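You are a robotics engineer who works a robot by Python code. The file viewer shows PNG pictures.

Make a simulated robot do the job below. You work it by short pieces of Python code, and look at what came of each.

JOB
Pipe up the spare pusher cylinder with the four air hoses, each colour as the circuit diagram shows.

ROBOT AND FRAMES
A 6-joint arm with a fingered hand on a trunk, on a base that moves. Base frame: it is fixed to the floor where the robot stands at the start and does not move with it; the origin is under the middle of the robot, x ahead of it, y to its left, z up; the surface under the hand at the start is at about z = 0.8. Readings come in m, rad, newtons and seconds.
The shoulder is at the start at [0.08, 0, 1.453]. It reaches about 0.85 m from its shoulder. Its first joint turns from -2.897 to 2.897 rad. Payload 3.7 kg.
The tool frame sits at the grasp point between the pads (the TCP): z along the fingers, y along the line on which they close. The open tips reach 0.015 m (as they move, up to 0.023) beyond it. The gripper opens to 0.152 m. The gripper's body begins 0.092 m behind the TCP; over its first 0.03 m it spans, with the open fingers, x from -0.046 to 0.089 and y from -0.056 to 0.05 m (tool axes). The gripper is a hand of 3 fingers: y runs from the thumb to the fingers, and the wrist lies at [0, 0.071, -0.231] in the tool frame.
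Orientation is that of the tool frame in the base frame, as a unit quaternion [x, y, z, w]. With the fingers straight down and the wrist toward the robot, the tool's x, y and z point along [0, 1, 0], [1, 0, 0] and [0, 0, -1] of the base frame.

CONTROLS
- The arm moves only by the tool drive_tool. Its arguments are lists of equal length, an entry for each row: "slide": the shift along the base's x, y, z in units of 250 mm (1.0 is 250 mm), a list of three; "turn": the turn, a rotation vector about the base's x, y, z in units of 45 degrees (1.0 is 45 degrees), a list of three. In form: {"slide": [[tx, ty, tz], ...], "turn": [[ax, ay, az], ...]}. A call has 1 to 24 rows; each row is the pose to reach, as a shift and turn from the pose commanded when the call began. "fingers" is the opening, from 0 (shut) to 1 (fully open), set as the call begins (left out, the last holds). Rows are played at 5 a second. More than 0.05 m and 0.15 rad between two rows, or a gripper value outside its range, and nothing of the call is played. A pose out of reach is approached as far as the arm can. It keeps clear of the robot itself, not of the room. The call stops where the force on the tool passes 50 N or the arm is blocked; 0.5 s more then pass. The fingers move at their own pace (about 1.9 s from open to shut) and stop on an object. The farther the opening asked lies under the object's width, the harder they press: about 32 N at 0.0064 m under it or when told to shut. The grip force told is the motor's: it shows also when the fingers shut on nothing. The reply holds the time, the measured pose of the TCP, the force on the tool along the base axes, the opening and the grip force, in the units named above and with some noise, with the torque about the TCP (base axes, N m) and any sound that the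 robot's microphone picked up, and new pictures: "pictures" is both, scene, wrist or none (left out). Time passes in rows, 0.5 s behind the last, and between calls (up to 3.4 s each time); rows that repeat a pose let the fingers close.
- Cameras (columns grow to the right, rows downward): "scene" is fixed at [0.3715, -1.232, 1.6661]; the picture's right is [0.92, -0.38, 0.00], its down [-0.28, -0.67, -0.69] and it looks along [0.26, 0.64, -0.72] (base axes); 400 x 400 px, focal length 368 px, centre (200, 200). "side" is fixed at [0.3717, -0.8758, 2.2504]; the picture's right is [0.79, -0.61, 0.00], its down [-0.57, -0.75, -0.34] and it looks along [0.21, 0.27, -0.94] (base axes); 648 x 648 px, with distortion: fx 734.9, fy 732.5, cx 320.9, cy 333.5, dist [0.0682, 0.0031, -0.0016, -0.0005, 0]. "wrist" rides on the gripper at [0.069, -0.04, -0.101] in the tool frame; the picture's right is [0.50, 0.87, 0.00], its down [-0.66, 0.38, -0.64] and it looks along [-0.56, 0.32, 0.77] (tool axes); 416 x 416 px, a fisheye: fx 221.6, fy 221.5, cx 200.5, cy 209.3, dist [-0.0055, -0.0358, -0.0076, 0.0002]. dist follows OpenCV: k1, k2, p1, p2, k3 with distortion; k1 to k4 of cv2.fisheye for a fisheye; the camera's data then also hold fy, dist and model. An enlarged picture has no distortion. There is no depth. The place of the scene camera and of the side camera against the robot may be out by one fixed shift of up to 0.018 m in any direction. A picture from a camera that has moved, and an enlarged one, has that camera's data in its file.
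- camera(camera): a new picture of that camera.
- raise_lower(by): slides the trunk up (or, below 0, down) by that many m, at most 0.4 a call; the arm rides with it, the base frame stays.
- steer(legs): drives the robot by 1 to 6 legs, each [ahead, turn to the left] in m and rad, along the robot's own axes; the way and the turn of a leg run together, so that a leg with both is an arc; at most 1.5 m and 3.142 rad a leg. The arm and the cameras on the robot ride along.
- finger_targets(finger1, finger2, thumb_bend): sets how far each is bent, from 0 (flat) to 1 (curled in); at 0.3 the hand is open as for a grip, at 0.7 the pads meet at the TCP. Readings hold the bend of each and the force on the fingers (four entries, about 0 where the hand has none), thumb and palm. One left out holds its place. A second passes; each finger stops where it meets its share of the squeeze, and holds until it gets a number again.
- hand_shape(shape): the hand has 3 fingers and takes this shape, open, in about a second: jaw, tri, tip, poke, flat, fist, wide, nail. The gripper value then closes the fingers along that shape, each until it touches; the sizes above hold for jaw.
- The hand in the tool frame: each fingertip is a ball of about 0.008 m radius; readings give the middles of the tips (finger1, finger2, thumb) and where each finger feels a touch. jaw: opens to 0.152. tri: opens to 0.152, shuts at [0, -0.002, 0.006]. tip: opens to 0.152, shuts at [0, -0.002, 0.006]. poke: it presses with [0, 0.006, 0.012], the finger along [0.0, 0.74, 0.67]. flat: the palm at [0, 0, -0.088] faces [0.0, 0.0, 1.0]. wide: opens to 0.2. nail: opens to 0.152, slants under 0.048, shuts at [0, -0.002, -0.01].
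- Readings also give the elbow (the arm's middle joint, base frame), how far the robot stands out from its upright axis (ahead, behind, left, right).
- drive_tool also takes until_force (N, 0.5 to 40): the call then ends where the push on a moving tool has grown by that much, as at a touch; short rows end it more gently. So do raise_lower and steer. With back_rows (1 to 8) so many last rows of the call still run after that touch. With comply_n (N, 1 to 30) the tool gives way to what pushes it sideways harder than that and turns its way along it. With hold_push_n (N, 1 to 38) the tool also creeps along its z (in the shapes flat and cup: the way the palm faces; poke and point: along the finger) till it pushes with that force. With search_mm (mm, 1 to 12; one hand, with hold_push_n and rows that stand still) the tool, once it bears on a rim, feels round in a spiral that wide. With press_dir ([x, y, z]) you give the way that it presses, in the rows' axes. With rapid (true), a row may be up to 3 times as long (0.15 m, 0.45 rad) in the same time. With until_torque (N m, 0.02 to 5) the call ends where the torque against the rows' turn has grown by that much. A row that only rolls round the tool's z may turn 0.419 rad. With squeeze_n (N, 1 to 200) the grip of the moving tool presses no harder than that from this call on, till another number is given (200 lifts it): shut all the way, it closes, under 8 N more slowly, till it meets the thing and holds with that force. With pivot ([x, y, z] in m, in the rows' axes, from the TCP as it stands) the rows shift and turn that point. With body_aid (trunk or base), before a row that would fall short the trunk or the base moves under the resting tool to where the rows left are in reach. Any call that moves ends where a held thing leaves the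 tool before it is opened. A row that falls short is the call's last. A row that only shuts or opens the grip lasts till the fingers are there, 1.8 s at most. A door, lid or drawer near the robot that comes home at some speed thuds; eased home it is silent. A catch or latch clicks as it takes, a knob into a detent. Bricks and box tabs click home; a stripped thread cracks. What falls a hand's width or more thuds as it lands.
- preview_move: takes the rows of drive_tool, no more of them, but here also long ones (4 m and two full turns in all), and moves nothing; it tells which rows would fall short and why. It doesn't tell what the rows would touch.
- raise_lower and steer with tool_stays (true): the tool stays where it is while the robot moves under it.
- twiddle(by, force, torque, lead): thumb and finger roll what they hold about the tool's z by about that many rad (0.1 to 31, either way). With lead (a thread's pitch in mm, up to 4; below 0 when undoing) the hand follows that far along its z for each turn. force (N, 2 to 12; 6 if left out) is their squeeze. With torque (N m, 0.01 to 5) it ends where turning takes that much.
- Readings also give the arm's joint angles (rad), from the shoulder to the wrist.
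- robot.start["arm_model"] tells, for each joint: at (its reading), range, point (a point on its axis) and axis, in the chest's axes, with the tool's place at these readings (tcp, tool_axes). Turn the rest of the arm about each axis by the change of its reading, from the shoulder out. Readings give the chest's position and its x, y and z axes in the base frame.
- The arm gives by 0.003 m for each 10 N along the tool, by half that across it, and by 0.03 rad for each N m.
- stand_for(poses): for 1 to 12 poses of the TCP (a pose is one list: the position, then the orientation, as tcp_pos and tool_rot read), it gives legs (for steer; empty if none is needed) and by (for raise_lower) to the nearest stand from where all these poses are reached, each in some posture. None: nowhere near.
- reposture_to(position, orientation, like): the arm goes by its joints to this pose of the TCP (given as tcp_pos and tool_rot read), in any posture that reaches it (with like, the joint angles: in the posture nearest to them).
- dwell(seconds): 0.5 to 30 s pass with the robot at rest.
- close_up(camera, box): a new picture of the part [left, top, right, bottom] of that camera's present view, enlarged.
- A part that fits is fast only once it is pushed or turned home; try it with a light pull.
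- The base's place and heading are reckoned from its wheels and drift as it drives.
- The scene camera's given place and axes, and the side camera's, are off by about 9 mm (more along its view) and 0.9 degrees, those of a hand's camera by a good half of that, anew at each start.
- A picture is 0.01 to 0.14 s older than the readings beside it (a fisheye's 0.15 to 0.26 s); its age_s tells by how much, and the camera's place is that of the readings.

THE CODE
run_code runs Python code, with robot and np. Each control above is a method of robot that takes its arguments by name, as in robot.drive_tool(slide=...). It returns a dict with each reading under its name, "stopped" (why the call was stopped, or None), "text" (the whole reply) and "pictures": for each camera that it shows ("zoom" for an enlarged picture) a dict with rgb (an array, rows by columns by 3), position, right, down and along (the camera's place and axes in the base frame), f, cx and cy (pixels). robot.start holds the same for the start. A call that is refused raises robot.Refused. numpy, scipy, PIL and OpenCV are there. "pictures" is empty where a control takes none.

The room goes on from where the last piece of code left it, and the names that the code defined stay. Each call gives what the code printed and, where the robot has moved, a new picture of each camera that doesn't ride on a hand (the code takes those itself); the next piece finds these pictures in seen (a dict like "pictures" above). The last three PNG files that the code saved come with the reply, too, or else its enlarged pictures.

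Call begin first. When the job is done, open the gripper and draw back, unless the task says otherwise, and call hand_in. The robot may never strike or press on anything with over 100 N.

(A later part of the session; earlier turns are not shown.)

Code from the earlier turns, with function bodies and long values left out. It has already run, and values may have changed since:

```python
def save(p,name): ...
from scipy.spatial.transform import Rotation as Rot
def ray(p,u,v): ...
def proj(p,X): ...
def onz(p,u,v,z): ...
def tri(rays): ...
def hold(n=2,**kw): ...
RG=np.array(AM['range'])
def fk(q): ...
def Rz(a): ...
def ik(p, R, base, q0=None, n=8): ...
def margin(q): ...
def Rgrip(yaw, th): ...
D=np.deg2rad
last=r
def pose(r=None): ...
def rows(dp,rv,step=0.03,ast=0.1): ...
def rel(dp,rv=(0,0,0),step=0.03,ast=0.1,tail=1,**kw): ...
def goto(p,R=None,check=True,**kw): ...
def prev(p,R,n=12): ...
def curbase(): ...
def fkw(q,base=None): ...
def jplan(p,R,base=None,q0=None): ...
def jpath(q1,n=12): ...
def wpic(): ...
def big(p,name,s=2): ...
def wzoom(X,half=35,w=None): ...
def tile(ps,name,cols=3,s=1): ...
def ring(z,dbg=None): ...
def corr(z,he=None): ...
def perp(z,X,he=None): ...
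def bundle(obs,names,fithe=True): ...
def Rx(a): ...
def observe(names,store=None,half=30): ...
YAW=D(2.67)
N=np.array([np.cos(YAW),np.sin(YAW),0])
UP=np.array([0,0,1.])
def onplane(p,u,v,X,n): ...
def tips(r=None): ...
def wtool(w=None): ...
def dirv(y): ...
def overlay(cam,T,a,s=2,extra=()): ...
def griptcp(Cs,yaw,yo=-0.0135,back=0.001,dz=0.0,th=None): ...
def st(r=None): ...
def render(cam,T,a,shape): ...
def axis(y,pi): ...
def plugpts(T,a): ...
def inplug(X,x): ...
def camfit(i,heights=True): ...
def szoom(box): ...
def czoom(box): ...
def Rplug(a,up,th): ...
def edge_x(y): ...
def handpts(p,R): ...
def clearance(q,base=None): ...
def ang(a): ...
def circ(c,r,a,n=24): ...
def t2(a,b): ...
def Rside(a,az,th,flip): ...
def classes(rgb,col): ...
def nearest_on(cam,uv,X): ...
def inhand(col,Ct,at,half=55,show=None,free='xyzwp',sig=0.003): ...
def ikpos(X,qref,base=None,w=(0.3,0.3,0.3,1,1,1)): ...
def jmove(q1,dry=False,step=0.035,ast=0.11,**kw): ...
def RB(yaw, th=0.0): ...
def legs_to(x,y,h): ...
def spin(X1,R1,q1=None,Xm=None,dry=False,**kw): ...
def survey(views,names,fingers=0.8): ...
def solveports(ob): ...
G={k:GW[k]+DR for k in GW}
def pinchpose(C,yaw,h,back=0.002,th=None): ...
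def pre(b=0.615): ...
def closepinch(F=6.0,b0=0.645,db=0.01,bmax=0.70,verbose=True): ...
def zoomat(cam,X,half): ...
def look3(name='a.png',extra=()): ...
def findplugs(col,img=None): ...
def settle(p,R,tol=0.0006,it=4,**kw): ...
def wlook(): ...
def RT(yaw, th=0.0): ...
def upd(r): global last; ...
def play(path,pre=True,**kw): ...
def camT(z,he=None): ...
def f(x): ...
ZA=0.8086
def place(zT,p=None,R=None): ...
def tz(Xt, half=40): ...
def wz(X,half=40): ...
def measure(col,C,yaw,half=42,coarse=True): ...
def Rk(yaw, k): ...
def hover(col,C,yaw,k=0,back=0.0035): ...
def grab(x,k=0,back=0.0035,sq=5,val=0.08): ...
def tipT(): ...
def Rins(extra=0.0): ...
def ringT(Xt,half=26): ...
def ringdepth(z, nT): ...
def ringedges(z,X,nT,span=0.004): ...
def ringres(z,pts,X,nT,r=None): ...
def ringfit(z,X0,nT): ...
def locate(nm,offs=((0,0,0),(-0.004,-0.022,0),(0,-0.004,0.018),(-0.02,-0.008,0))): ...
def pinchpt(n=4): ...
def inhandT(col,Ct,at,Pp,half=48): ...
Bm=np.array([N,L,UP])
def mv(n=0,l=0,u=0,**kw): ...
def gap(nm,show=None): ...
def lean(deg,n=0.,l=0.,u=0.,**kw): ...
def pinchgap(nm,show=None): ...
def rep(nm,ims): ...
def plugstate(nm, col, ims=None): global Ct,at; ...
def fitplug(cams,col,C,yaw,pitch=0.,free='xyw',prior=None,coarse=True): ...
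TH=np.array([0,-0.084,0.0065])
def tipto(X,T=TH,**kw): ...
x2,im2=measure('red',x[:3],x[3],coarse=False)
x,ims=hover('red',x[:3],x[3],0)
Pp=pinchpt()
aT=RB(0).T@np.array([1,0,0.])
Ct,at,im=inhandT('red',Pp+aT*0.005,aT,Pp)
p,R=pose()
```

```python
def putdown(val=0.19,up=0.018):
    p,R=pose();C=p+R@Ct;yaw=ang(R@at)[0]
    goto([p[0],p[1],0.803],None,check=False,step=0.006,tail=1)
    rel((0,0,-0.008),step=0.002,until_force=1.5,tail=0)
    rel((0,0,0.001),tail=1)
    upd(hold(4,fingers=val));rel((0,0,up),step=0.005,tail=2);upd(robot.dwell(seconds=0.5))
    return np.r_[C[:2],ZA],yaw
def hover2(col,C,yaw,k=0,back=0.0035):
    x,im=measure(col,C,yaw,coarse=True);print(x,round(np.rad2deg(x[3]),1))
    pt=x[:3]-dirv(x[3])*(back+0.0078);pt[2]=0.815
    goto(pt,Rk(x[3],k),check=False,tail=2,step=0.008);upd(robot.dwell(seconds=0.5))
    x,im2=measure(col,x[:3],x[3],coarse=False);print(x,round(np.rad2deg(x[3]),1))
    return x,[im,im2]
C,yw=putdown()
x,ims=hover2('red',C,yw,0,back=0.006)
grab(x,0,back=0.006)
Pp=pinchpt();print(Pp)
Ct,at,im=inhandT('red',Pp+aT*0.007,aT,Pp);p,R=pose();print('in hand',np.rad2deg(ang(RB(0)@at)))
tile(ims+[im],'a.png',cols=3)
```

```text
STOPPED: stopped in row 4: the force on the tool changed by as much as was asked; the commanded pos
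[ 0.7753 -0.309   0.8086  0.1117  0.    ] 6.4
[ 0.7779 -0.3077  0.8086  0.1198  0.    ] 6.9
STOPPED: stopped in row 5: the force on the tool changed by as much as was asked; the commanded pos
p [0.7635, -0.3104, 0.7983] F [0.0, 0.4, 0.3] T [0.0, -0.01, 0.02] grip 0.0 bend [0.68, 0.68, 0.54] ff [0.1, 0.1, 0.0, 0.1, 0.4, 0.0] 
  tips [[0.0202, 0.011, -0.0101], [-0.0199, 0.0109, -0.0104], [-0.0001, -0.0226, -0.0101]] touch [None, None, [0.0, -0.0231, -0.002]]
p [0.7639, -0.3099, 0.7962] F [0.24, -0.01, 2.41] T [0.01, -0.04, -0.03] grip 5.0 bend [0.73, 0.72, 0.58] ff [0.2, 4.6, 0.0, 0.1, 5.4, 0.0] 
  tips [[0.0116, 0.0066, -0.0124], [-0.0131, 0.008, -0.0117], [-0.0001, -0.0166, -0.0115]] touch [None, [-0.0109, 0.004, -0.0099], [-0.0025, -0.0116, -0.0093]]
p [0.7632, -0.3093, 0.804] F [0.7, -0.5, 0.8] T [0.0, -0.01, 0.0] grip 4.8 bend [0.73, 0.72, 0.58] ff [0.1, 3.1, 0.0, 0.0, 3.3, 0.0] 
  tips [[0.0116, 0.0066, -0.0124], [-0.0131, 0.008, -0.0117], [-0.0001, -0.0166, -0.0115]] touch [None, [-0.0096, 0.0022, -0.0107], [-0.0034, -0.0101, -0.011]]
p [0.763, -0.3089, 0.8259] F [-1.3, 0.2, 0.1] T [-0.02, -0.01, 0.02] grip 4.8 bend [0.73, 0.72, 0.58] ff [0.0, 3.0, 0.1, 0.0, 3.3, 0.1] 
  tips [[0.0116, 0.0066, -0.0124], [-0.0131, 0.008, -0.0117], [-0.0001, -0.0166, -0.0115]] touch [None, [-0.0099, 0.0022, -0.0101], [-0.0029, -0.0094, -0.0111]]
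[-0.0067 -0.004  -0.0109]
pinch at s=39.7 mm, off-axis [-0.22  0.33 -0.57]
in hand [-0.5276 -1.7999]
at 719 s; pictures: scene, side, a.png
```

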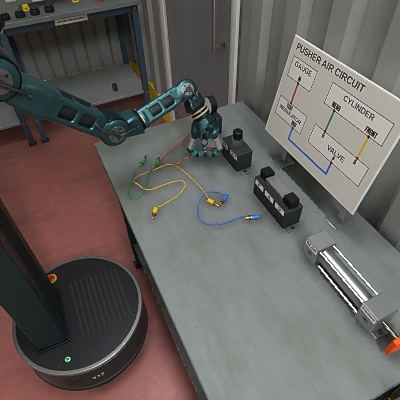

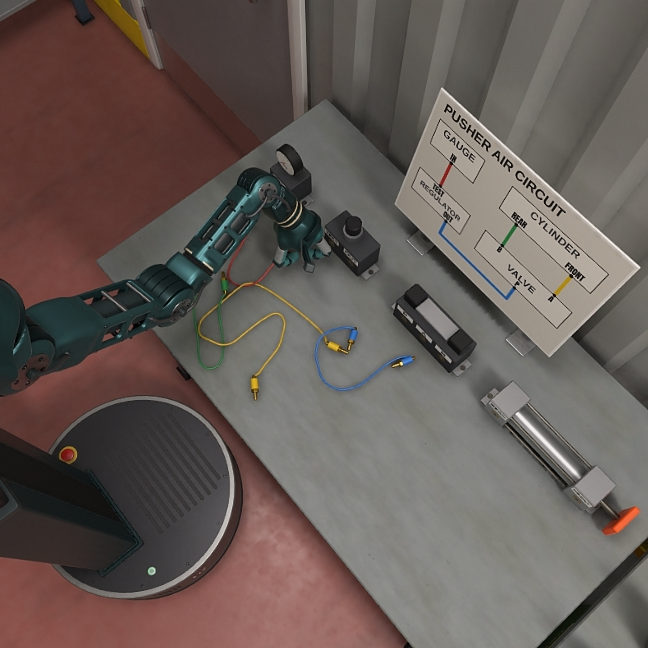

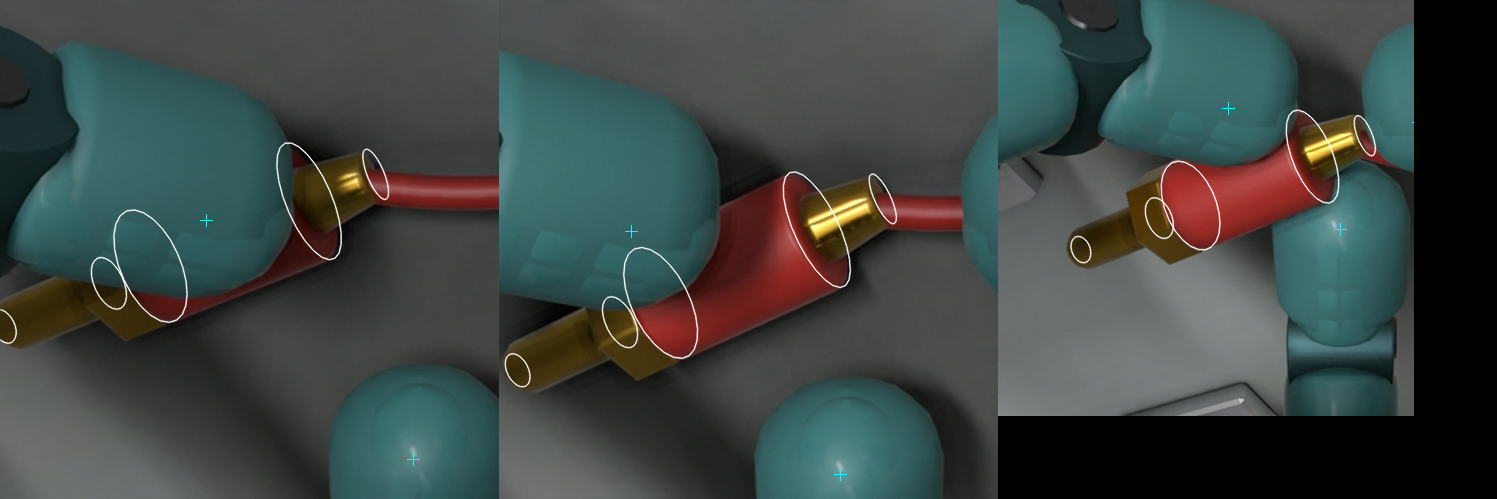

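```python
def approach(nm,col,ims,first=True,lift=None):
    global Ct,at,Pp
    if first:
        Ri=Rins();p1=G[nm]-N*0.022-Ri@tipT()
        for th in (0,15,30):
            q=jplan(p1+N*0.02*(th>0),Rot.from_rotvec(np.cross(N,UP)*D(th)).as_matrix()@Ri);print(th,q,None if q is None else round(margin(q),2))
        goto(p1,Ri,check=False,step=0.008,ast=0.05,tail=3)
        Pp=pinchpt(2);Ct,at,im=inhandT(col,Ct,at,Pp);ims.append(im)
        p,R=pose();y,pi_=ang(R@at);print('axis',np.round(np.rad2deg([y-YAW,pi_]),1))
        if max(abs(y-YAW),abs(pi_))>D(2):
            Ri=Rins();goto(G[nm]-N*0.022-Ri@tipT(),Ri,check=False,step=0.008,ast=0.05,tail=3)
    for d in (9,4,3,3):
        g=gap(nm,ims);print('gap',np.round(g,1))
        if d==3 and g[0]<4.5 and np.hypot(g[1],g[2])<0.6: break
        mv(g[0]-d,g[1],g[2],step=0.003,tail=3)
    return g
ims=[]
g=approach('TEST','red',ims);st()
tile(ims,'a.png',cols=3)
```

```text
0 [-0.1335  0.6056  0.      1.2495 -0.6339 -1.5116 -2.0498] 0.5
15 [-0.1435  0.4736  0.      1.4127 -0.6891 -1.331  -1.908 ] 0.68
30 [-0.1601  0.3031  0.      1.561  -0.798  -1.1264 -1.7021] 0.88
pinch at s=39.9 mm, off-axis [-0.21  0.33 -0.55]
axis [-0.4  0.7]
gap [20.5 -0.5 -0.3]
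gap [ 9.6  0.2 -0.6]
gap [ 3.7 -0.8  0.2]
gap [ 2.9 -0.1 -0.3]
p [0.7761, -0.3405, 0.8299] F [0.17, -0.19, -0.43] T [-0.01, 0.02, -0.02] grip 5.2 bend [0.73, 0.72, 0.58] ff [0.0, 3.0, 0.0, 0.0, 3.4, 0.0] 
  tips [[0.0116, 0.0066, -0.0124], [-0.0131, 0.008, -0.0117], [-0.0001, -0.0166, -0.0115]] touch [None, [-0.0096, 0.0025, -0.0099], [-0.0033, -0.0106, -0.011]]
at 725 s; pictures: scene, side, a.png
```

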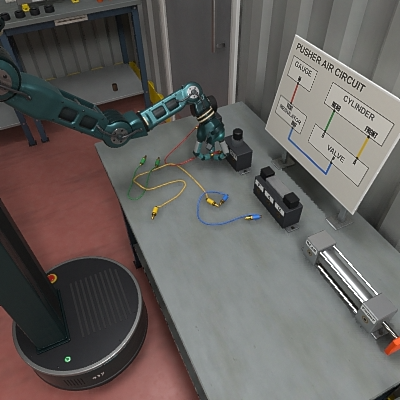

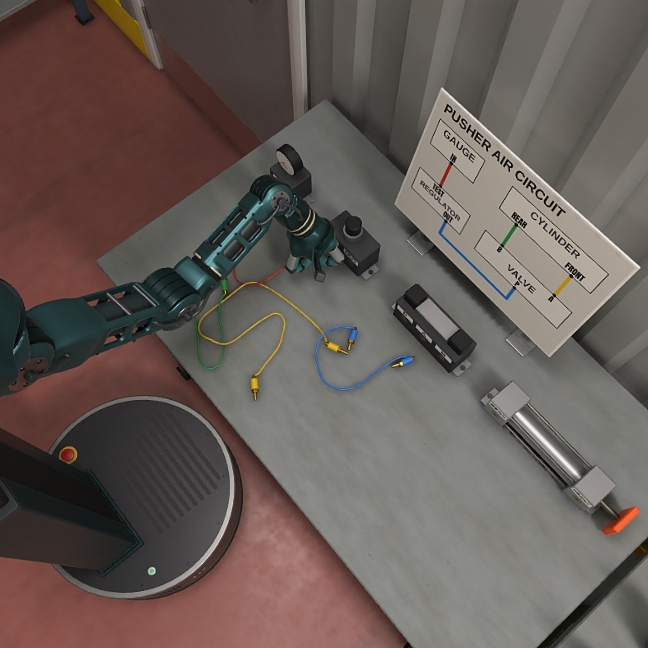

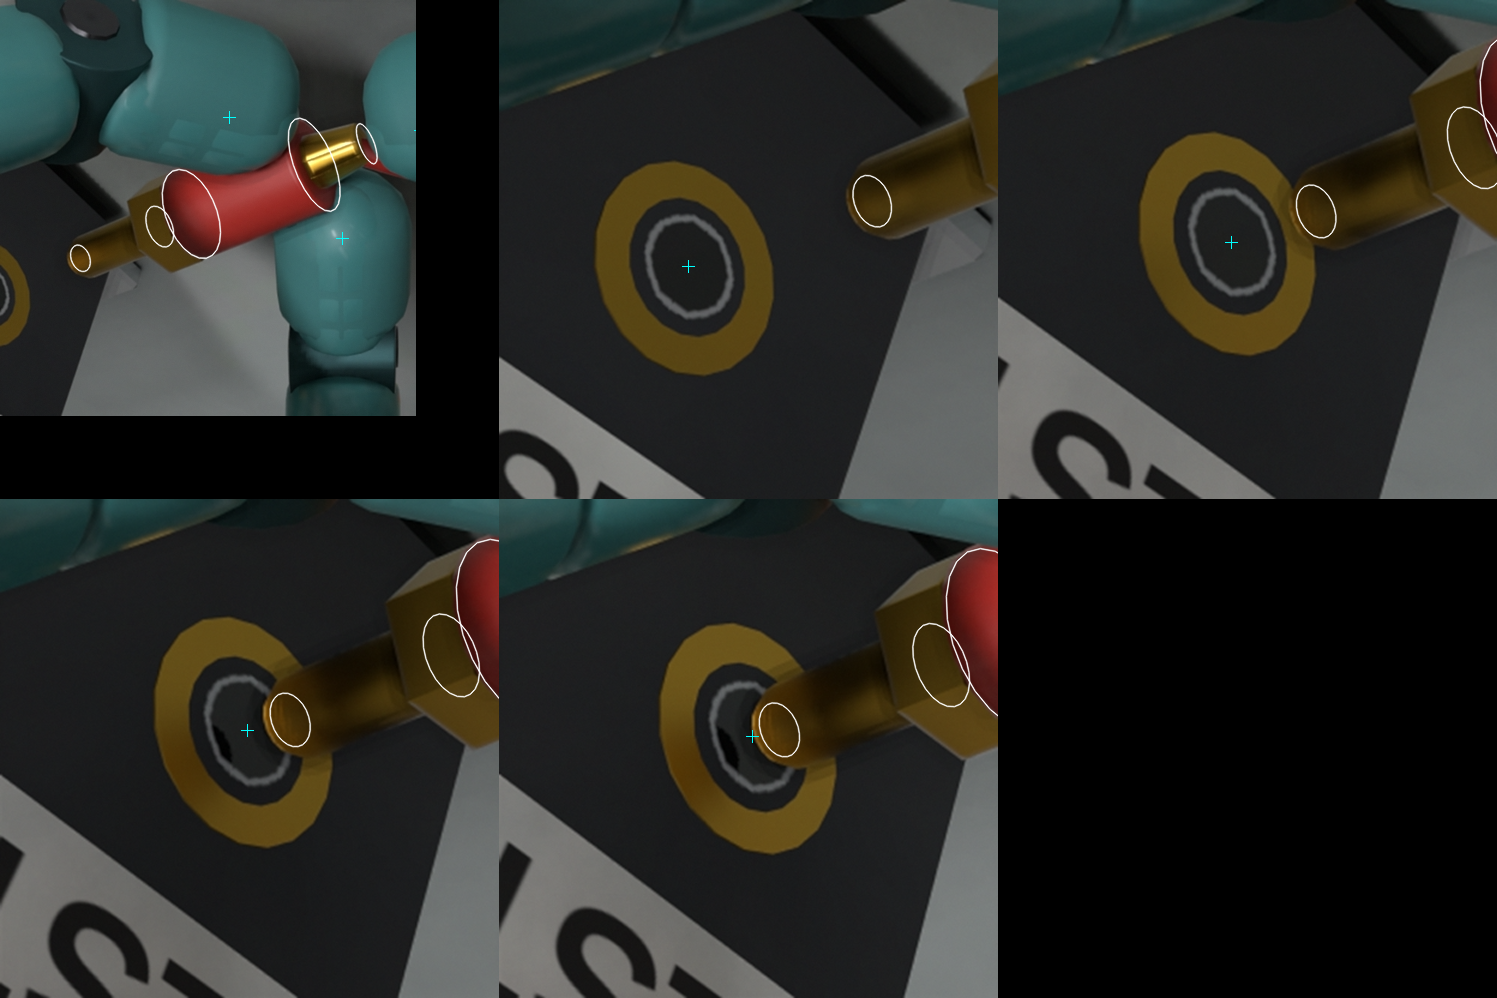

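```python
ims=[]
mv(g[0]+1.5,0,0,step=0.001,tail=3);d,rp=plugstate('TEST','red',ims)
mv(3,0,0,step=0.001,tail=3);d,rp=plugstate('TEST','red',ims);st()
if d>3.3:
    lean(7,n=1.5);d,rp=plugstate('TEST','red',ims);st()
tile(ims,'a.png',cols=3)
```

```text
depth 1.2 err at face [ 0.3 -1. ] axis deg [ 0.5 -1.3] pinch s 39.9 ring-pinch [38.7 -0.4 -0.4] F [-0.3  0.2  0. ] ff [0.  3.2 3.2]
  depth 4.1 err at face [ 0.7 -1.3] axis deg [ 1.3 -1.3] pinch s 39.5 ring-pinch [35.4 -0.3  0. ] F [-1.2  0.3 -0.5] ff [0.  3.6 2.9]
p [0.7836, -0.3401, 0.8297] F [-1.22, 0.25, -0.46] T [-0.02, 0.02, 0.05] grip 5.2 bend [0.73, 0.72, 0.58] ff [0.0, 3.6, 0.1, 0.0, 2.9, 0.0] 
  tips [[0.0116, 0.0066, -0.0124], [-0.0131, 0.008, -0.0117], [-0.0001, -0.0166, -0.0115]] touch [None, [-0.0096, 0.0012, -0.0111], [-0.0028, -0.0098, -0.0106]]
  depth 4.7 err at face [-0.2 -1. ] axis deg [-1.2 -0.9] pinch s 39.4 ring-pinch [34.7 -1.5 -0.5] F [-1.8 -0.1 -0.8] ff [0.  3.1 3.2]
p [0.7862, -0.3397, 0.8285] F [-1.81, -0.15, -0.8] T [-0.03, -0.02, -0.03] grip 4.8 bend [0.73, 0.72, 0.58] ff [0.0, 3.1, 0.0, 0.1, 3.2, 0.1] 
  tips [[0.0116, 0.0066, -0.0124], [-0.0131, 0.008, -0.0117], [-0.0001, -0.0166, -0.0115]] touch [None, [-0.01, 0.0024, -0.0119], [-0.0032, -0.0094, -0.0103]]
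at 730 s; pictures: scene, side, a.png
```

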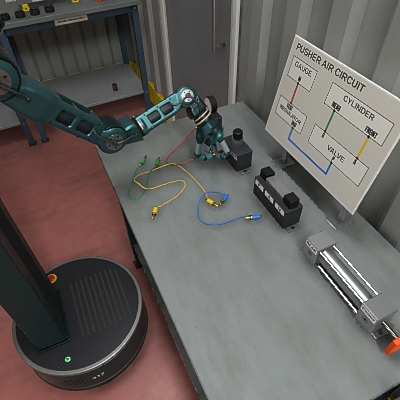

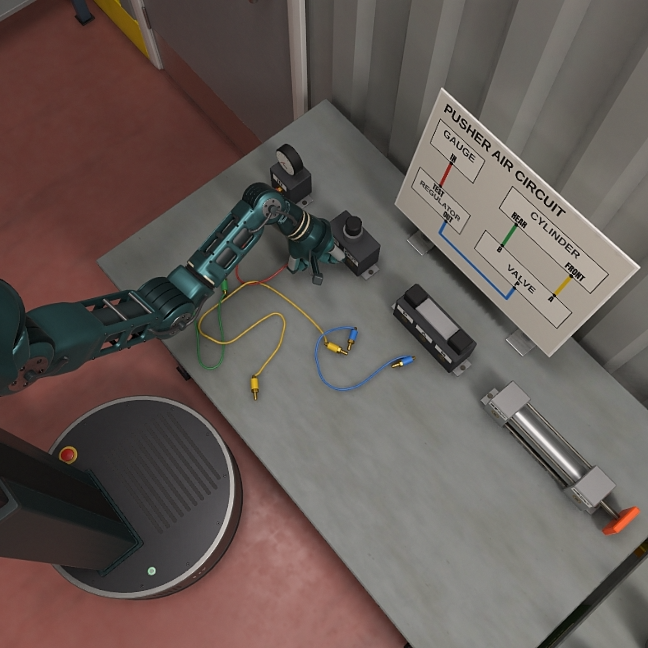

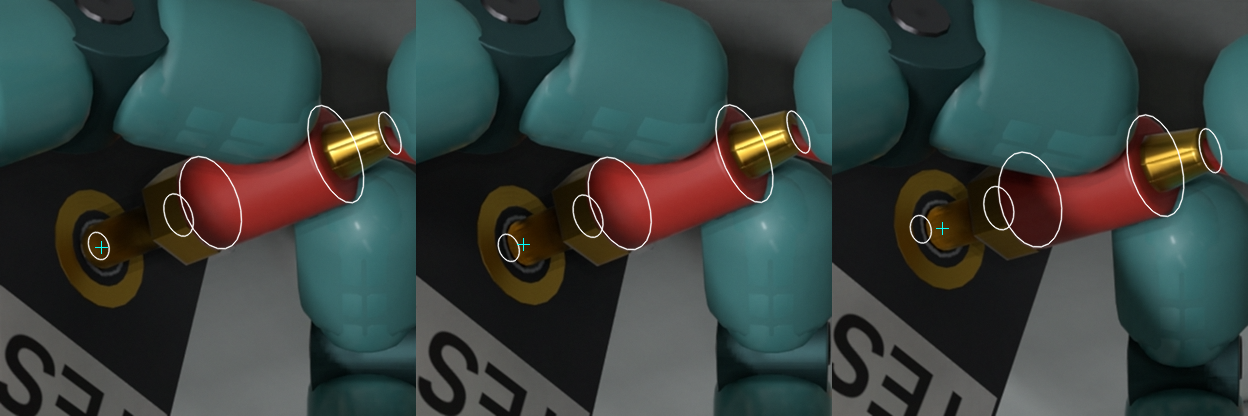

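```python
def leanang():
    p,R=pose();return np.rad2deg(np.arctan2(R[:,2]@N,-R[2,2]))
def cl(v,a=1.2): return float(np.clip(v,-a,a))
ims=[]
lean(6,n=2,l=cl(rp[1]*0.7),u=cl((rp[2]-0.3)*0.7));d,rp=plugstate('TEST','red',ims);print(leanang(),last['ft_torque'])
upd(hold(3,fingers=0.07,squeeze_n=8))
for i in range(2):
    lean(6,n=2.2,l=cl(rp[1]*0.7),u=cl((rp[2]-0.3)*0.7));d,rp=plugstate('TEST','red',ims);print(leanang(),last['ft_torque'])
st()
tile(ims+[zoomat('scene',G['TEST']-N*0.03+[0,0,0.01],22)],'a.png',cols=2)
```

```text
depth 5.8 err at face [-0.9 -0.6] axis deg [1.  1.2] pinch s 38.6 ring-pinch [32.9  0.3 -0. ] F [-5.1  0.3 -1.3] ff [0.  3.5 3.2]
14.938598229813536 [-0.02, -0.06, 0.05]
  depth 7.1 err at face [-0.8 -0.3] axis deg [0.9 2.7] pinch s 38.6 ring-pinch [31.5  0.1  0.3] F [-4.8  0.9 -1. ] ff [0.6 7.2 7.1]
21.01381148489105 [-0.02, 0.0, 0.02]
  depth 9.5 err at face [-0.3 -0.2] axis deg [0.2 2.8] pinch s 38.6 ring-pinch [29.2 -0.8  0.1] F [-5.5  0.8 -1. ] ff [1.8 8.2 7.6]
26.91873708342864 [0.0, -0.02, 0.01]
p [0.7946, -0.3394, 0.8278] F [-5.55, 0.52, -1.04] T [0.0, -0.02, 0.01] grip 8.2 bend [0.74, 0.72, 0.58] ff [1.8, 8.2, 0.0, 0.1, 7.6, 0.0] 
  tips [[0.0101, 0.006, -0.0128], [-0.0132, 0.0076, -0.0098], [-0.0004, -0.0157, -0.0109]] touch [[0.0041, 0.0032, -0.011], [-0.0103, 0.0025, -0.0072], [-0.0029, -0.0103, -0.0087]]
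at 736 s; pictures: scene, side, a.png
```

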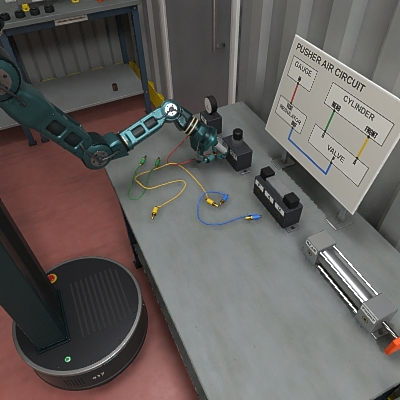

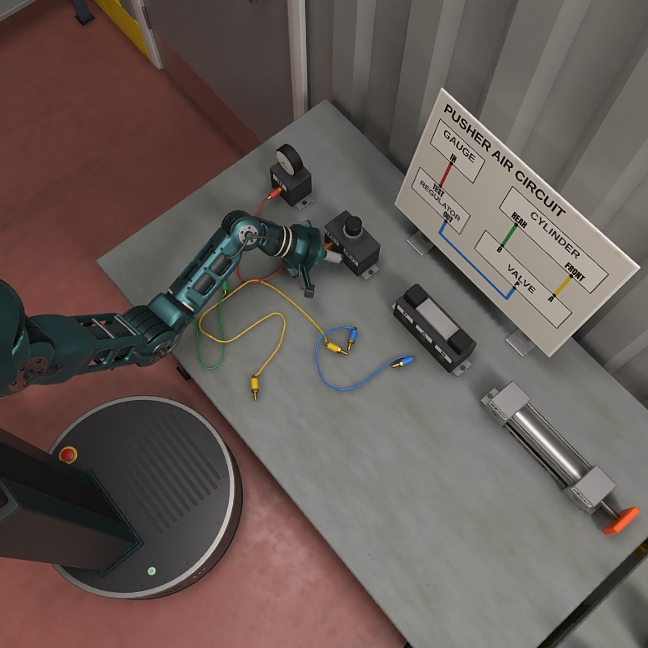

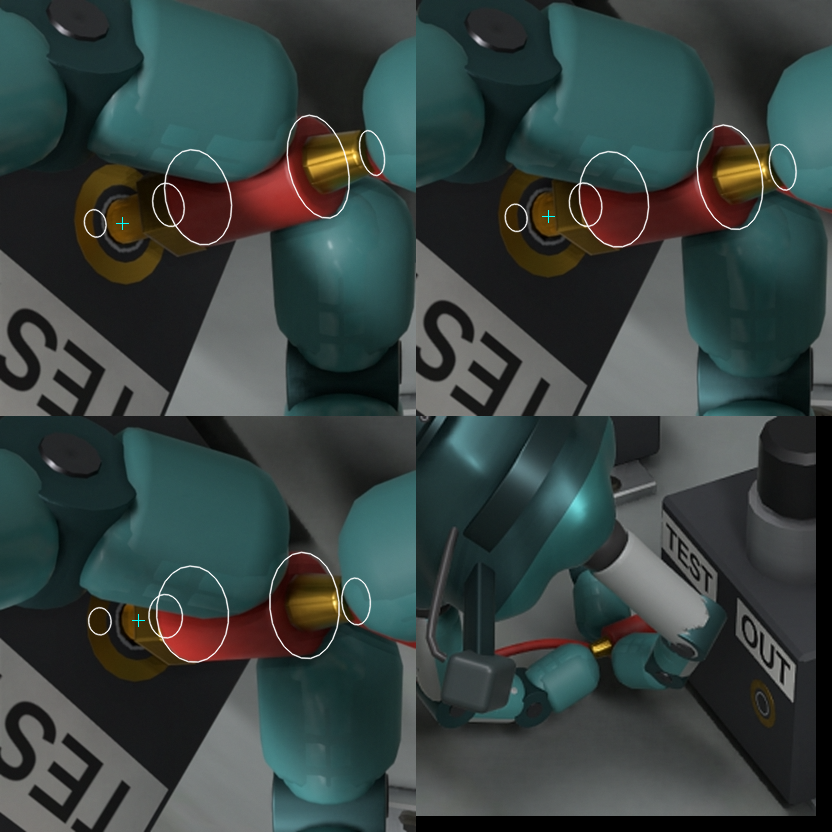

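```python
def Fn(): return Bm@np.array(last.get('mean force',last['ft_force']))
def pushhome(nm,col,ims,fmax=30):
    snap=False;sq=0
    for i in range(16):
        f=-Fn()[0]
        if sq==0: upd(hold(3,fingers=0.06,squeeze_n=13));sq=13
        elif sq==13 and f>12: upd(hold(3,fingers=0.05,squeeze_n=18));sq=18
        r=mv(1.6,step=0.0008,tail=3);snap=snap or 'snap' in r['text']
        print(np.round(Fn(),1),'Tz',r['ft_torque'][2],r['tcp_pos'],np.array(r['finger forces'])[[0,1,4]])
        if snap or -Fn()[0]>fmax or abs(r['ft_torque'][2])>0.25: break
    plugstate(nm,col,ims);return snap
ims=[]
snap=pushhome('TEST','red',ims);st()
tile(ims+[zoomat('scene',G['TEST']-N*0.03+[0,0,0.01],22)],'a.png',cols=2)
```

```text
[-9.3  2.1 -1.2] Tz 0.03 [0.7949, -0.3396, 0.828] [ 4.9 14.3 13.5]
[-11.9   2.2  -0.4] Tz 0.06 [0.7945, -0.3395, 0.8261] [ 5.9 14.4 14.1]
[-14.3   1.   -0.4] Tz 0.01 [0.7955, -0.3395, 0.8255] [ 6.7 14.7 14.9]
[-13.4   1.7  -0.5] Tz 0.02 [0.7961, -0.3389, 0.827] [10.1 17.4 18.6]
[-16.7   2.3  -0.2] Tz 0.05 [0.7966, -0.3392, 0.8269] [11.  19.1 18.7]
[-18.3   2.8  -0.1] Tz 0.04 [0.7983, -0.3389, 0.8271] [11.6 19.4 18.9]
[-20.7   3.6   0.5] Tz 0.01 [0.7987, -0.3391, 0.827] [12.7 20.3 18.9]
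  >> heard: snap
[-16.3   2.5  -0.2] Tz 0.03 [0.8019, -0.3387, 0.8276] [12.5 20.1 18.9]
  depth 14.2 err at face [ 1.1 -1.1] axis deg [ 4.6 -2.1] pinch s 36.8 ring-pinch [22.5 -0.2 -0.2] F [-16.3   2.5  -0.2] ff [12.5 20.1 18.9]
p [0.8019, -0.3387, 0.8276] F [-16.4, 1.75, -0.23] T [-0.01, -0.12, 0.03] grip 18.2 bend [0.75, 0.73, 0.59] ff [12.5, 20.1, 0.0, 0.0, 18.9, 0.1] 
  tips [[0.0092, 0.0053, -0.0139], [-0.0123, 0.0065, -0.0109], [-0.0001, -0.0137, -0.011]] touch [[0.0048, 0.0032, -0.0114], [-0.0104, 0.0022, -0.0095], [-0.0029, -0.0096, -0.0104]]
at 746 s; pictures: scene, side, a.png
```

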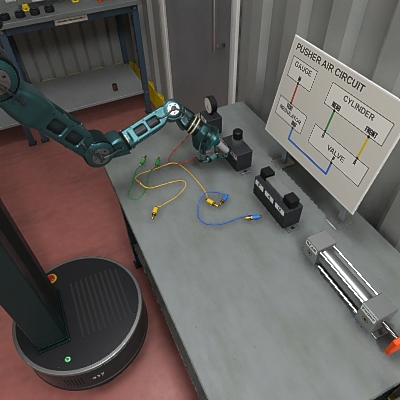

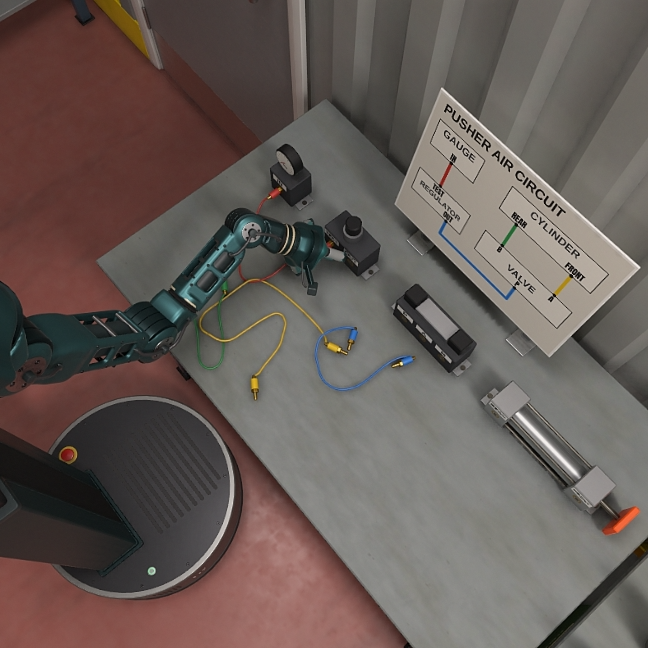

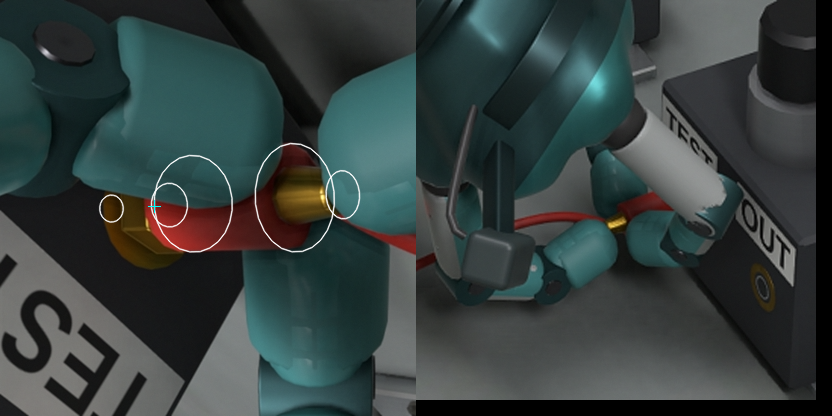

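```python
def pulltest(nm,col,ims):
    mv(1.2,step=0.0006,tail=2);print('bottom',np.round(Fn(),1),last['tcp_pos'])
    mv(-6,step=0.0015,tail=2)
    for i in range(8):
        mv(-2.0,step=0.001,tail=3);F=Fn();print(np.round(F,1),last['tcp_pos'])
        if F[0]>4: break
    plugstate(nm,col,ims);return F[0]>4
def release(nm,ims):
    mv(1.5,step=0.001,tail=1)
    upd(hold(4,fingers=0.17,squeeze_n=5));print(np.round(Fn(),1),last['finger forces'])
    mv(-4,0,3,step=0.002,tail=1)
    r=mv(-4,0,28,step=0.004,tail=1,until_force=4);print(np.round(Fn(),1),last['finger forces'])
    if r['stopped']: return
    mv(-25,0,30,step=0.01,tail=2);st()
    ims.append(wpic());ims.append(zoomat('scene',G[nm]-N*0.02,25))
ims=[]
if pulltest('TEST','red',ims): release('TEST',ims)
tile(ims,'a.png',cols=3)
```

```text
bottom [-19.5   2.6   0.7] [0.802, -0.3387, 0.8275]
[-5.5  2.  -0.2] [0.8017, -0.3396, 0.8277]
[-1.9  0.6 -0.4] [0.7999, -0.3394, 0.8282]
[1.4 1.2 1.7] [0.7985, -0.3394, 0.8276]
[3.9 0.8 1.6] [0.7976, -0.3402, 0.8272]
[-2.7  1.3 -0.4] [0.7927, -0.3405, 0.8256]
[-0.6  0.8  0.3] [0.7924, -0.3403, 0.8257]
[ 2.1  0.7 -0.6] [0.7915, -0.3411, 0.8273]
[ 3.4 -0.3  0.4] [0.7896, -0.3407, 0.8279]
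  depth -1.2 err at face [-1.6 -0.2] axis deg [-1.5 -1.1] pinch s 33.0 ring-pinch [34.2  0.9 -0.9] F [ 3.4 -0.3  0.4] ff [0.1 0.3 0.2]
at 758 s; pictures: scene, side, a.png
```

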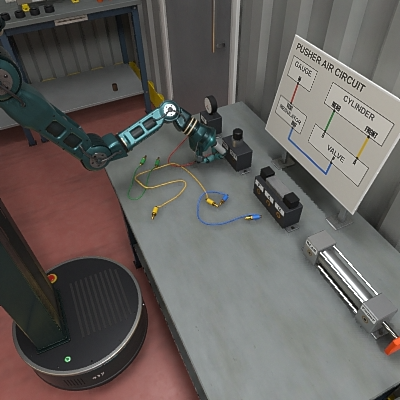

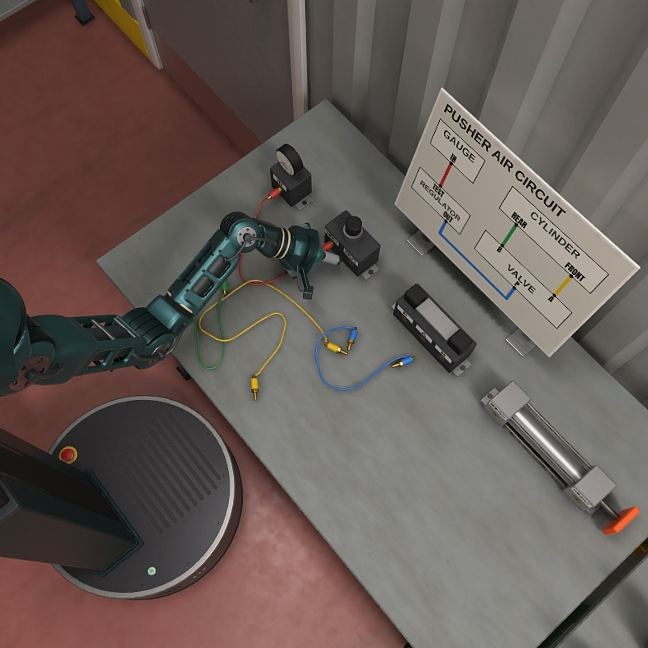

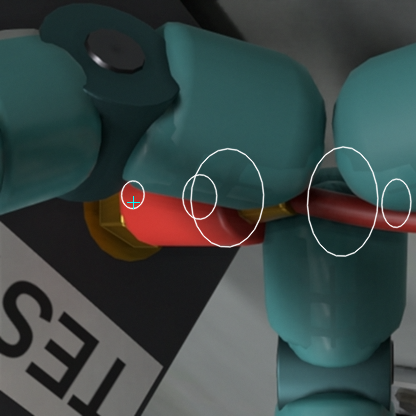

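```python
ims=[]
upd(hold(4,fingers=0.25,squeeze_n=5));print(np.round(Fn(),1),last['finger forces'])
r=mv(-4,0,28,step=0.004,tail=1,until_force=3);print(np.round(Fn(),1),last['finger forces'])
ims.append(wpic())
r=mv(-25,0,30,step=0.008,tail=2,until_force=3);st()
ims.append(wpic());ims.append(zoomat('scene',G['TEST']-N*0.02,25))
tile(ims,'a.png',cols=3)
save(zoomat('side',np.array([0.65,-0.42,0.81]),162),'b.png')
```

```text
[ 0.4  0.2 -0. ] [0.0, 0.1, 0.1, 0.0, 0.0, 0.0]
[0.5 0.7 0.2] [0.1, 0.0, 0.0, 0.1, 0.0, 0.1]
p [0.7582, -0.3404, 0.8855] F [-0.37, 0.46, -0.02] T [-0.03, 0.02, -0.03] grip 0.2 bend [0.65, 0.65, 0.52] ff [0.0, 0.0, 0.0, 0.0, 0.0, 0.1] 
  tips [[0.0232, 0.0146, -0.0105], [-0.023, 0.0145, -0.0094], [0.0006, -0.0263, -0.0098]] touch None
at 764 s; pictures: scene, side, a.png, b.png
```

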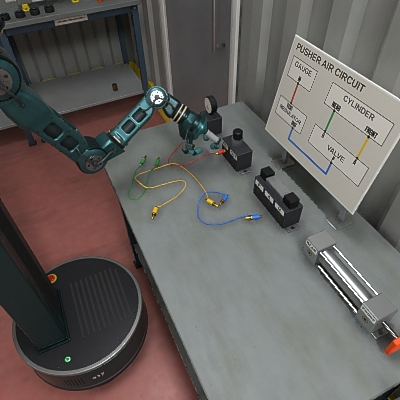

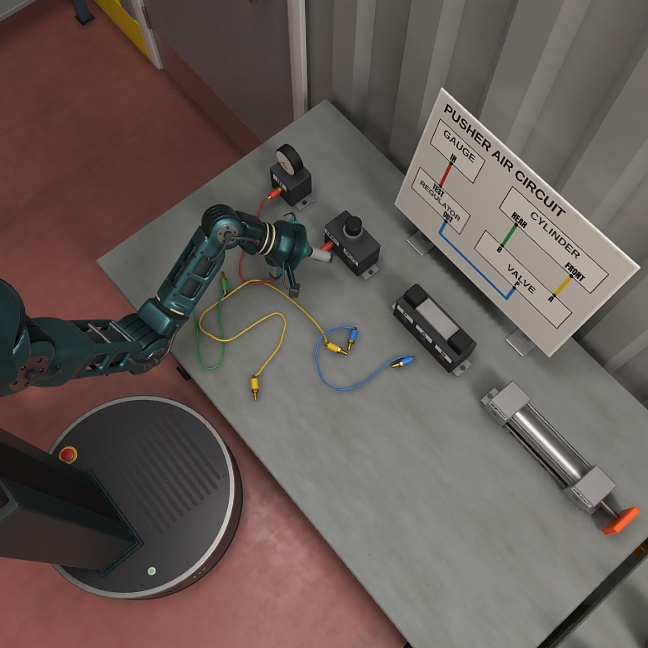

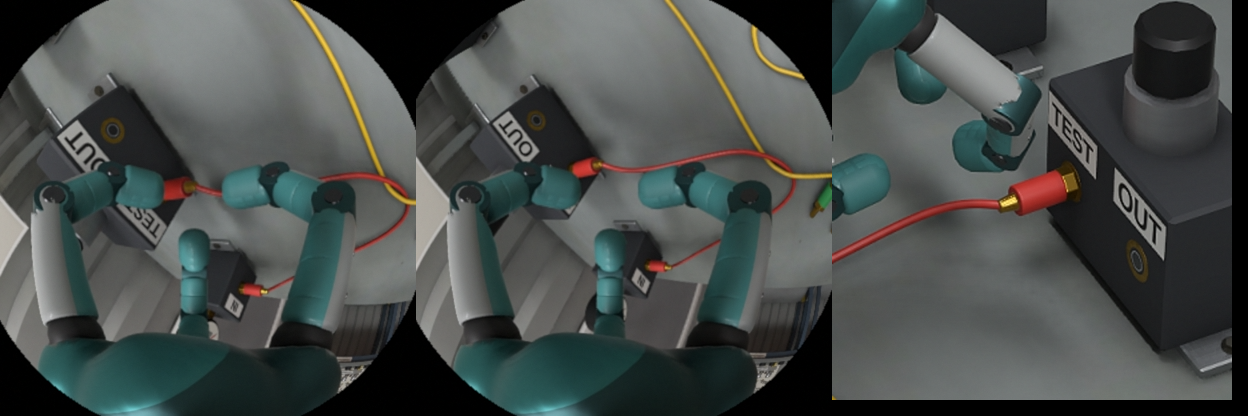

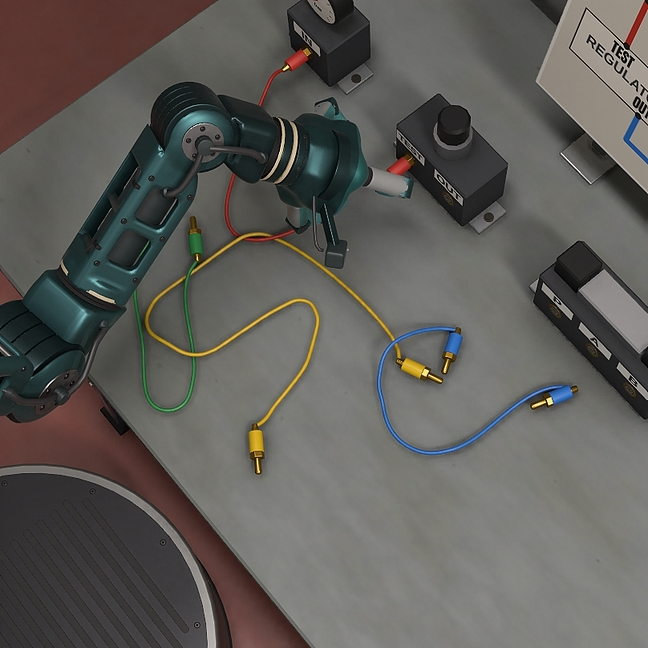

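```python
print(RG,curbase())
def psirange(X,cz,base=None,m=0.05):
    b=list(base or curbase());b[3]=cz;out=[]
    q0=None
    ok=[]
    for ps in range(-180,180,10):
        s=[q for q in ik([X[0],X[1],0.80],Rgrip(D(ps),0),b,q0=q0,n=4) if margin(q)>m and q[3]>0]
        if s: q0=s[0];ok.append((ps,round(float(s[0][6]),1)))
    return ok
for X in [(0.78,-0.62),(0.70,-0.51),(0.62,-0.62),(0.56,-0.3)]:
    for cz in (1.18,1.28,1.38,1.46):
        o=psirange(X,cz);print(X,cz,[a for a,b in o])
for c in ('blue','yellow','green'): print(c,findplugs(c))
```

```text
[[-2.8623  2.8623]
 [-1.1519  2.1642]
 [ 0.      0.    ]
 [ 0.0349  2.5656]
 [-2.8623  2.8623]
 [-2.0071  0.9599]
 [-3.002   3.002 ]] (0.1533, -0.3638, np.float64(0.03180517923051849), 1.2793)
(0.78, -0.62) 1.18 [0, 10, 20, 30, 40, 50, 80, 90, 100, 110, 120, 130]
(0.78, -0.62) 1.28 [30, 40, 50, 90, 100]
(0.78, -0.62) 1.38 []
(0.78, -0.62) 1.46 []
(0.7, -0.51) 1.18 [-10, 0, 10, 20, 30, 40, 50, 60, 90, 100, 110, 120, 130, 140, 150]
(0.7, -0.51) 1.28 [-80, -10, 0, 10, 20, 30, 40, 50, 60, 90, 100, 110, 120, 130, 140, 150, 160, 170]
(0.7, -0.51) 1.38 [-20, 0, 10, 20, 30, 40, 50, 60, 80, 90, 100, 110, 120, 130, 140, 150, 160]
(0.7, -0.51) 1.46 [50, 60, 90, 100]
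(0.62, -0.62) 1.18 [-10, 0, 10, 20, 30, 40, 70, 80, 90, 100, 110, 120, 130]
(0.62, -0.62) 1.28 [-40, -30, -20, -10, 0, 10, 20, 30, 40, 70, 80, 90, 100, 110, 120, 130, 140, 150, 160]
(0.62, -0.62) 1.38 [-50, -40, -30, -20, -10, 0, 10, 20, 30, 40]
(0.62, -0.62) 1.46 [0, 10, 20, 30, 40, 50, 70, 80, 90, 100, 110]
(0.56, -0.3) 1.18 [60, 70, 80, 120, 130, 140]
(0.56, -0.3) 1.28 [-180, 20, 30, 40, 50, 60, 70, 80, 90, 120, 130, 140, 150, 160, 170]
(0.56, -0.3) 1.38 [0, 10, 20, 30, 40, 50, 60, 70, 80, 90, 110, 120, 130, 140, 150, 160, 170]
(0.56, -0.3) 1.46 [0, 10, 20, 30, 40, 50, 60, 70, 80, 90, 110, 120, 130, 140, 150, 160, 170]
blue [array([ 0.7444, -0.5177,  0.8086]), array([ 0.7957, -0.6278,  0.8086])]
yellow [array([ 0.6935, -0.513 ,  0.8086]), array([ 0.5214, -0.4789,  0.8086])]
green []
at 764 s; pictures: none, as the robot has not moved
```

```python
def RP(dirn,tilt=10):
    # open hand, thumb toward heading dirn (deg), tilted so that the thumb is lowest
    return Rot.from_rotvec(dirv(D(dirn+90))*D(tilt)).as_matrix()@Rgrip(D(dirn+90),0)
Rp=RP(-45);print(Rp@TH,Rp@np.array([0.073,0.042,0.006]))
for dn in (-75,-60,-45,-30):
    for X in ([0.716,-0.526,0.81],[0.77,-0.55,0.81],[0.72,-0.53,0.87]):
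        q=jplan(np.array(X)-RP(dn)@TH,RP(dn));print(dn,X,None if q is None else (q.round(2),round(margin(q),2)))
```

```text
[ 0.0577 -0.0577 -0.021 ] [-0.0816 -0.0216  0.0014]
-75 [0.716, -0.526, 0.81] (array([ 0.16,  0.53,  0.  ,  1.43, -0.49, -1.73, -2.09]), np.float64(0.28))
-75 [0.77, -0.55, 0.81] (array([ 0.19,  0.72,  0.  ,  1.07, -0.47, -1.56, -2.04]), np.float64(0.44))
-75 [0.72, -0.53, 0.87] (array([ 0.17,  0.6 ,  0.  ,  1.54, -0.51, -1.88, -2.19]), np.float64(0.13))
-60 [0.716, -0.526, 0.81] (array([ 0.19,  0.46,  0.  ,  1.56, -0.4 , -1.66, -2.36]), np.float64(0.34))
-60 [0.77, -0.55, 0.81] (array([ 0.22,  0.63,  0.  ,  1.24, -0.39, -1.52, -2.34]), np.float64(0.49))
-60 [0.72, -0.53, 0.87] (array([ 0.2 ,  0.54,  0.  ,  1.66, -0.41, -1.83, -2.44]), np.float64(0.18))
-45 [0.716, -0.526, 0.81] (array([ 0.24,  0.4 ,  0.  ,  1.66, -0.28, -1.6 , -2.64]), np.float64(0.36))
-45 [0.77, -0.55, 0.81] (array([ 0.27,  0.57,  0.  ,  1.36, -0.27, -1.48, -2.63]), np.float64(0.37))
-45 [0.72, -0.53, 0.87] (array([ 0.25,  0.49,  0.  ,  1.75, -0.28, -1.78, -2.7 ]), np.float64(0.23))
-30 [0.716, -0.526, 0.81] (array([ 0.31,  0.37,  0.  ,  1.71, -0.12, -1.57, -2.93]), np.float64(0.08))
-30 [0.77, -0.55, 0.81] (array([ 0.33,  0.54,  0.  ,  1.42, -0.12, -1.45, -2.93]), np.float64(0.07))
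-30 [0.72, -0.53, 0.87] (array([ 0.31,  0.46,  0.  ,  1.81, -0.12, -1.75, -2.95]), np.float64(0.05))
at 764 s; pictures: none, as the robot has not moved
```

```python
Rp=RP(-50)
goto([0.69,-0.40,0.90],RB(D(10),D(8)),check=False,tail=0,fingers=1.0)
goto(np.array([0.716,-0.526,0.85])-Rp@TH,Rp,tail=3);upd(robot.dwell(seconds=0.5))
xb,im=measure('blue',np.array([0.7444,-0.5177,ZA]),D(-135));print(xb,np.rad2deg(xb[3]))
xy2,im2=measure('yellow',np.array([0.6935,-0.513,ZA]),D(-80));print(xy2,np.rad2deg(xy2[3]))
tile([im,im2,wpic()],'a.png',cols=3)
```

```text
[ 0.7418 -0.5179  0.8086 -2.5353  0.    ] -145.26259686839916
[ 0.693  -0.5131  0.8086 -1.1259  0.    ] -64.51076139334992
at 767 s; pictures: scene, side, a.png
```

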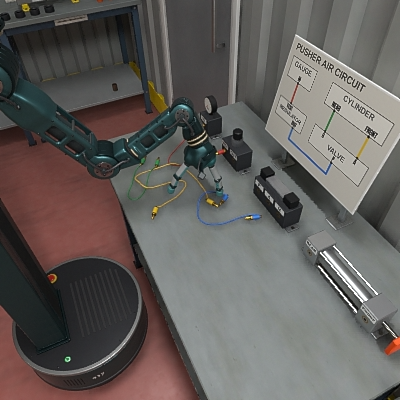

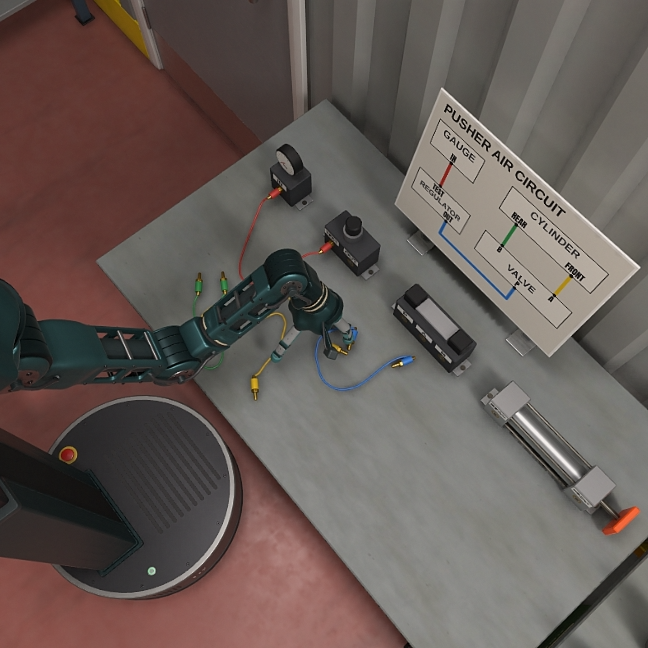

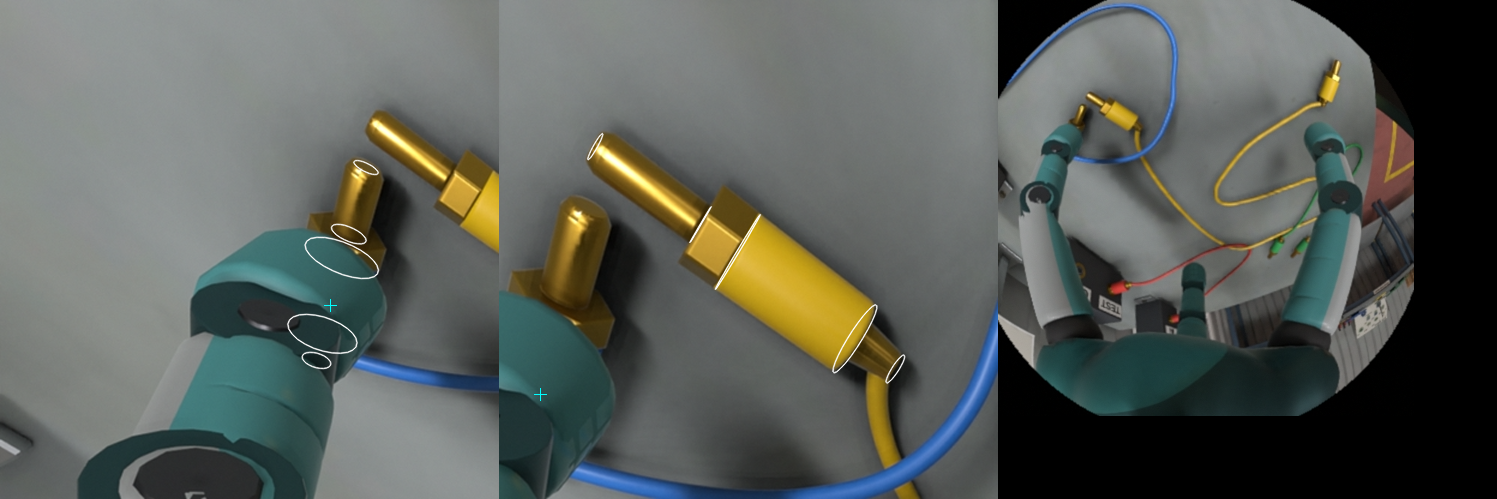

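```python
def tipxy(): 
    p,R=pose();return p+R@TH
def pushrot(col,x,sgn,goal,ims,dstep=25,z=0.810,nmax=12,s=0.009):
    for i in range(nmax):
        rem=((goal-np.rad2deg(x[3]))*sgn+20)%360-20
        if rem<6: break
        dl=D(min(dstep,rem))*sgn;Pv=x[:3]-dirv(x[3])*0.005;y2=x[3]+dl
        T=Pv+dirv(y2)*(0.0382-s)-sgn*0.0108*dirv(y2+np.pi/2);T[2]=z
        r=tipto(T,step=0.003,tail=2,until_force=3);upd(robot.dwell(seconds=0.5))
        x,im=measure(col,Pv+dirv(y2)*0.005,y2,coarse=True);ims.append(im)
        d=tipxy()-x[:3];print('C',x[:2],'yaw',round(np.rad2deg(x[3]),1),'tip s',round(33.2-d@dirv(x[3])*1000,1),'side',round(d@dirv(x[3]+np.pi/2)*1000,1),'z',round(tipxy()[2],4),last['finger forces'][4])
        if r['stopped'] or r['short'] or abs(abs(d@dirv(x[3]+np.pi/2))-0.011)>0.006: print('check!');break
    return x
ims=[]
tipto([0.7155,-0.515,0.83],step=0.006,tail=1)
r=tipto([0.7155,-0.515,0.810],step=0.003,tail=2,until_force=1.5);st();print(tipxy())
if not r['stopped']:
    xb=pushrot('blue',xb,1,-70,ims)
tile(ims+[wpic()],'a.png',cols=3)
```

```text
p [0.6639, -0.4518, 0.8325] F [0.53, 0.14, -0.27] T [-0.01, 0.01, -0.02] grip 0.0 bend [0.3, 0.3, 0.31] ff [0.0, 0.0, 0.0, 0.1, 0.1, 0.0] 
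  tips [[0.0729, 0.0425, 0.0057], [-0.0733, 0.0424, 0.0058], [-0.0002, -0.0842, 0.0059]] touch None
[ 0.7158 -0.5147  0.8116]
C [ 0.7516 -0.5172] yaw -121.5 tip s 2.1 side -17.7 z 0.81 0.1
check!
at 773 s; pictures: scene, side, a.png
```

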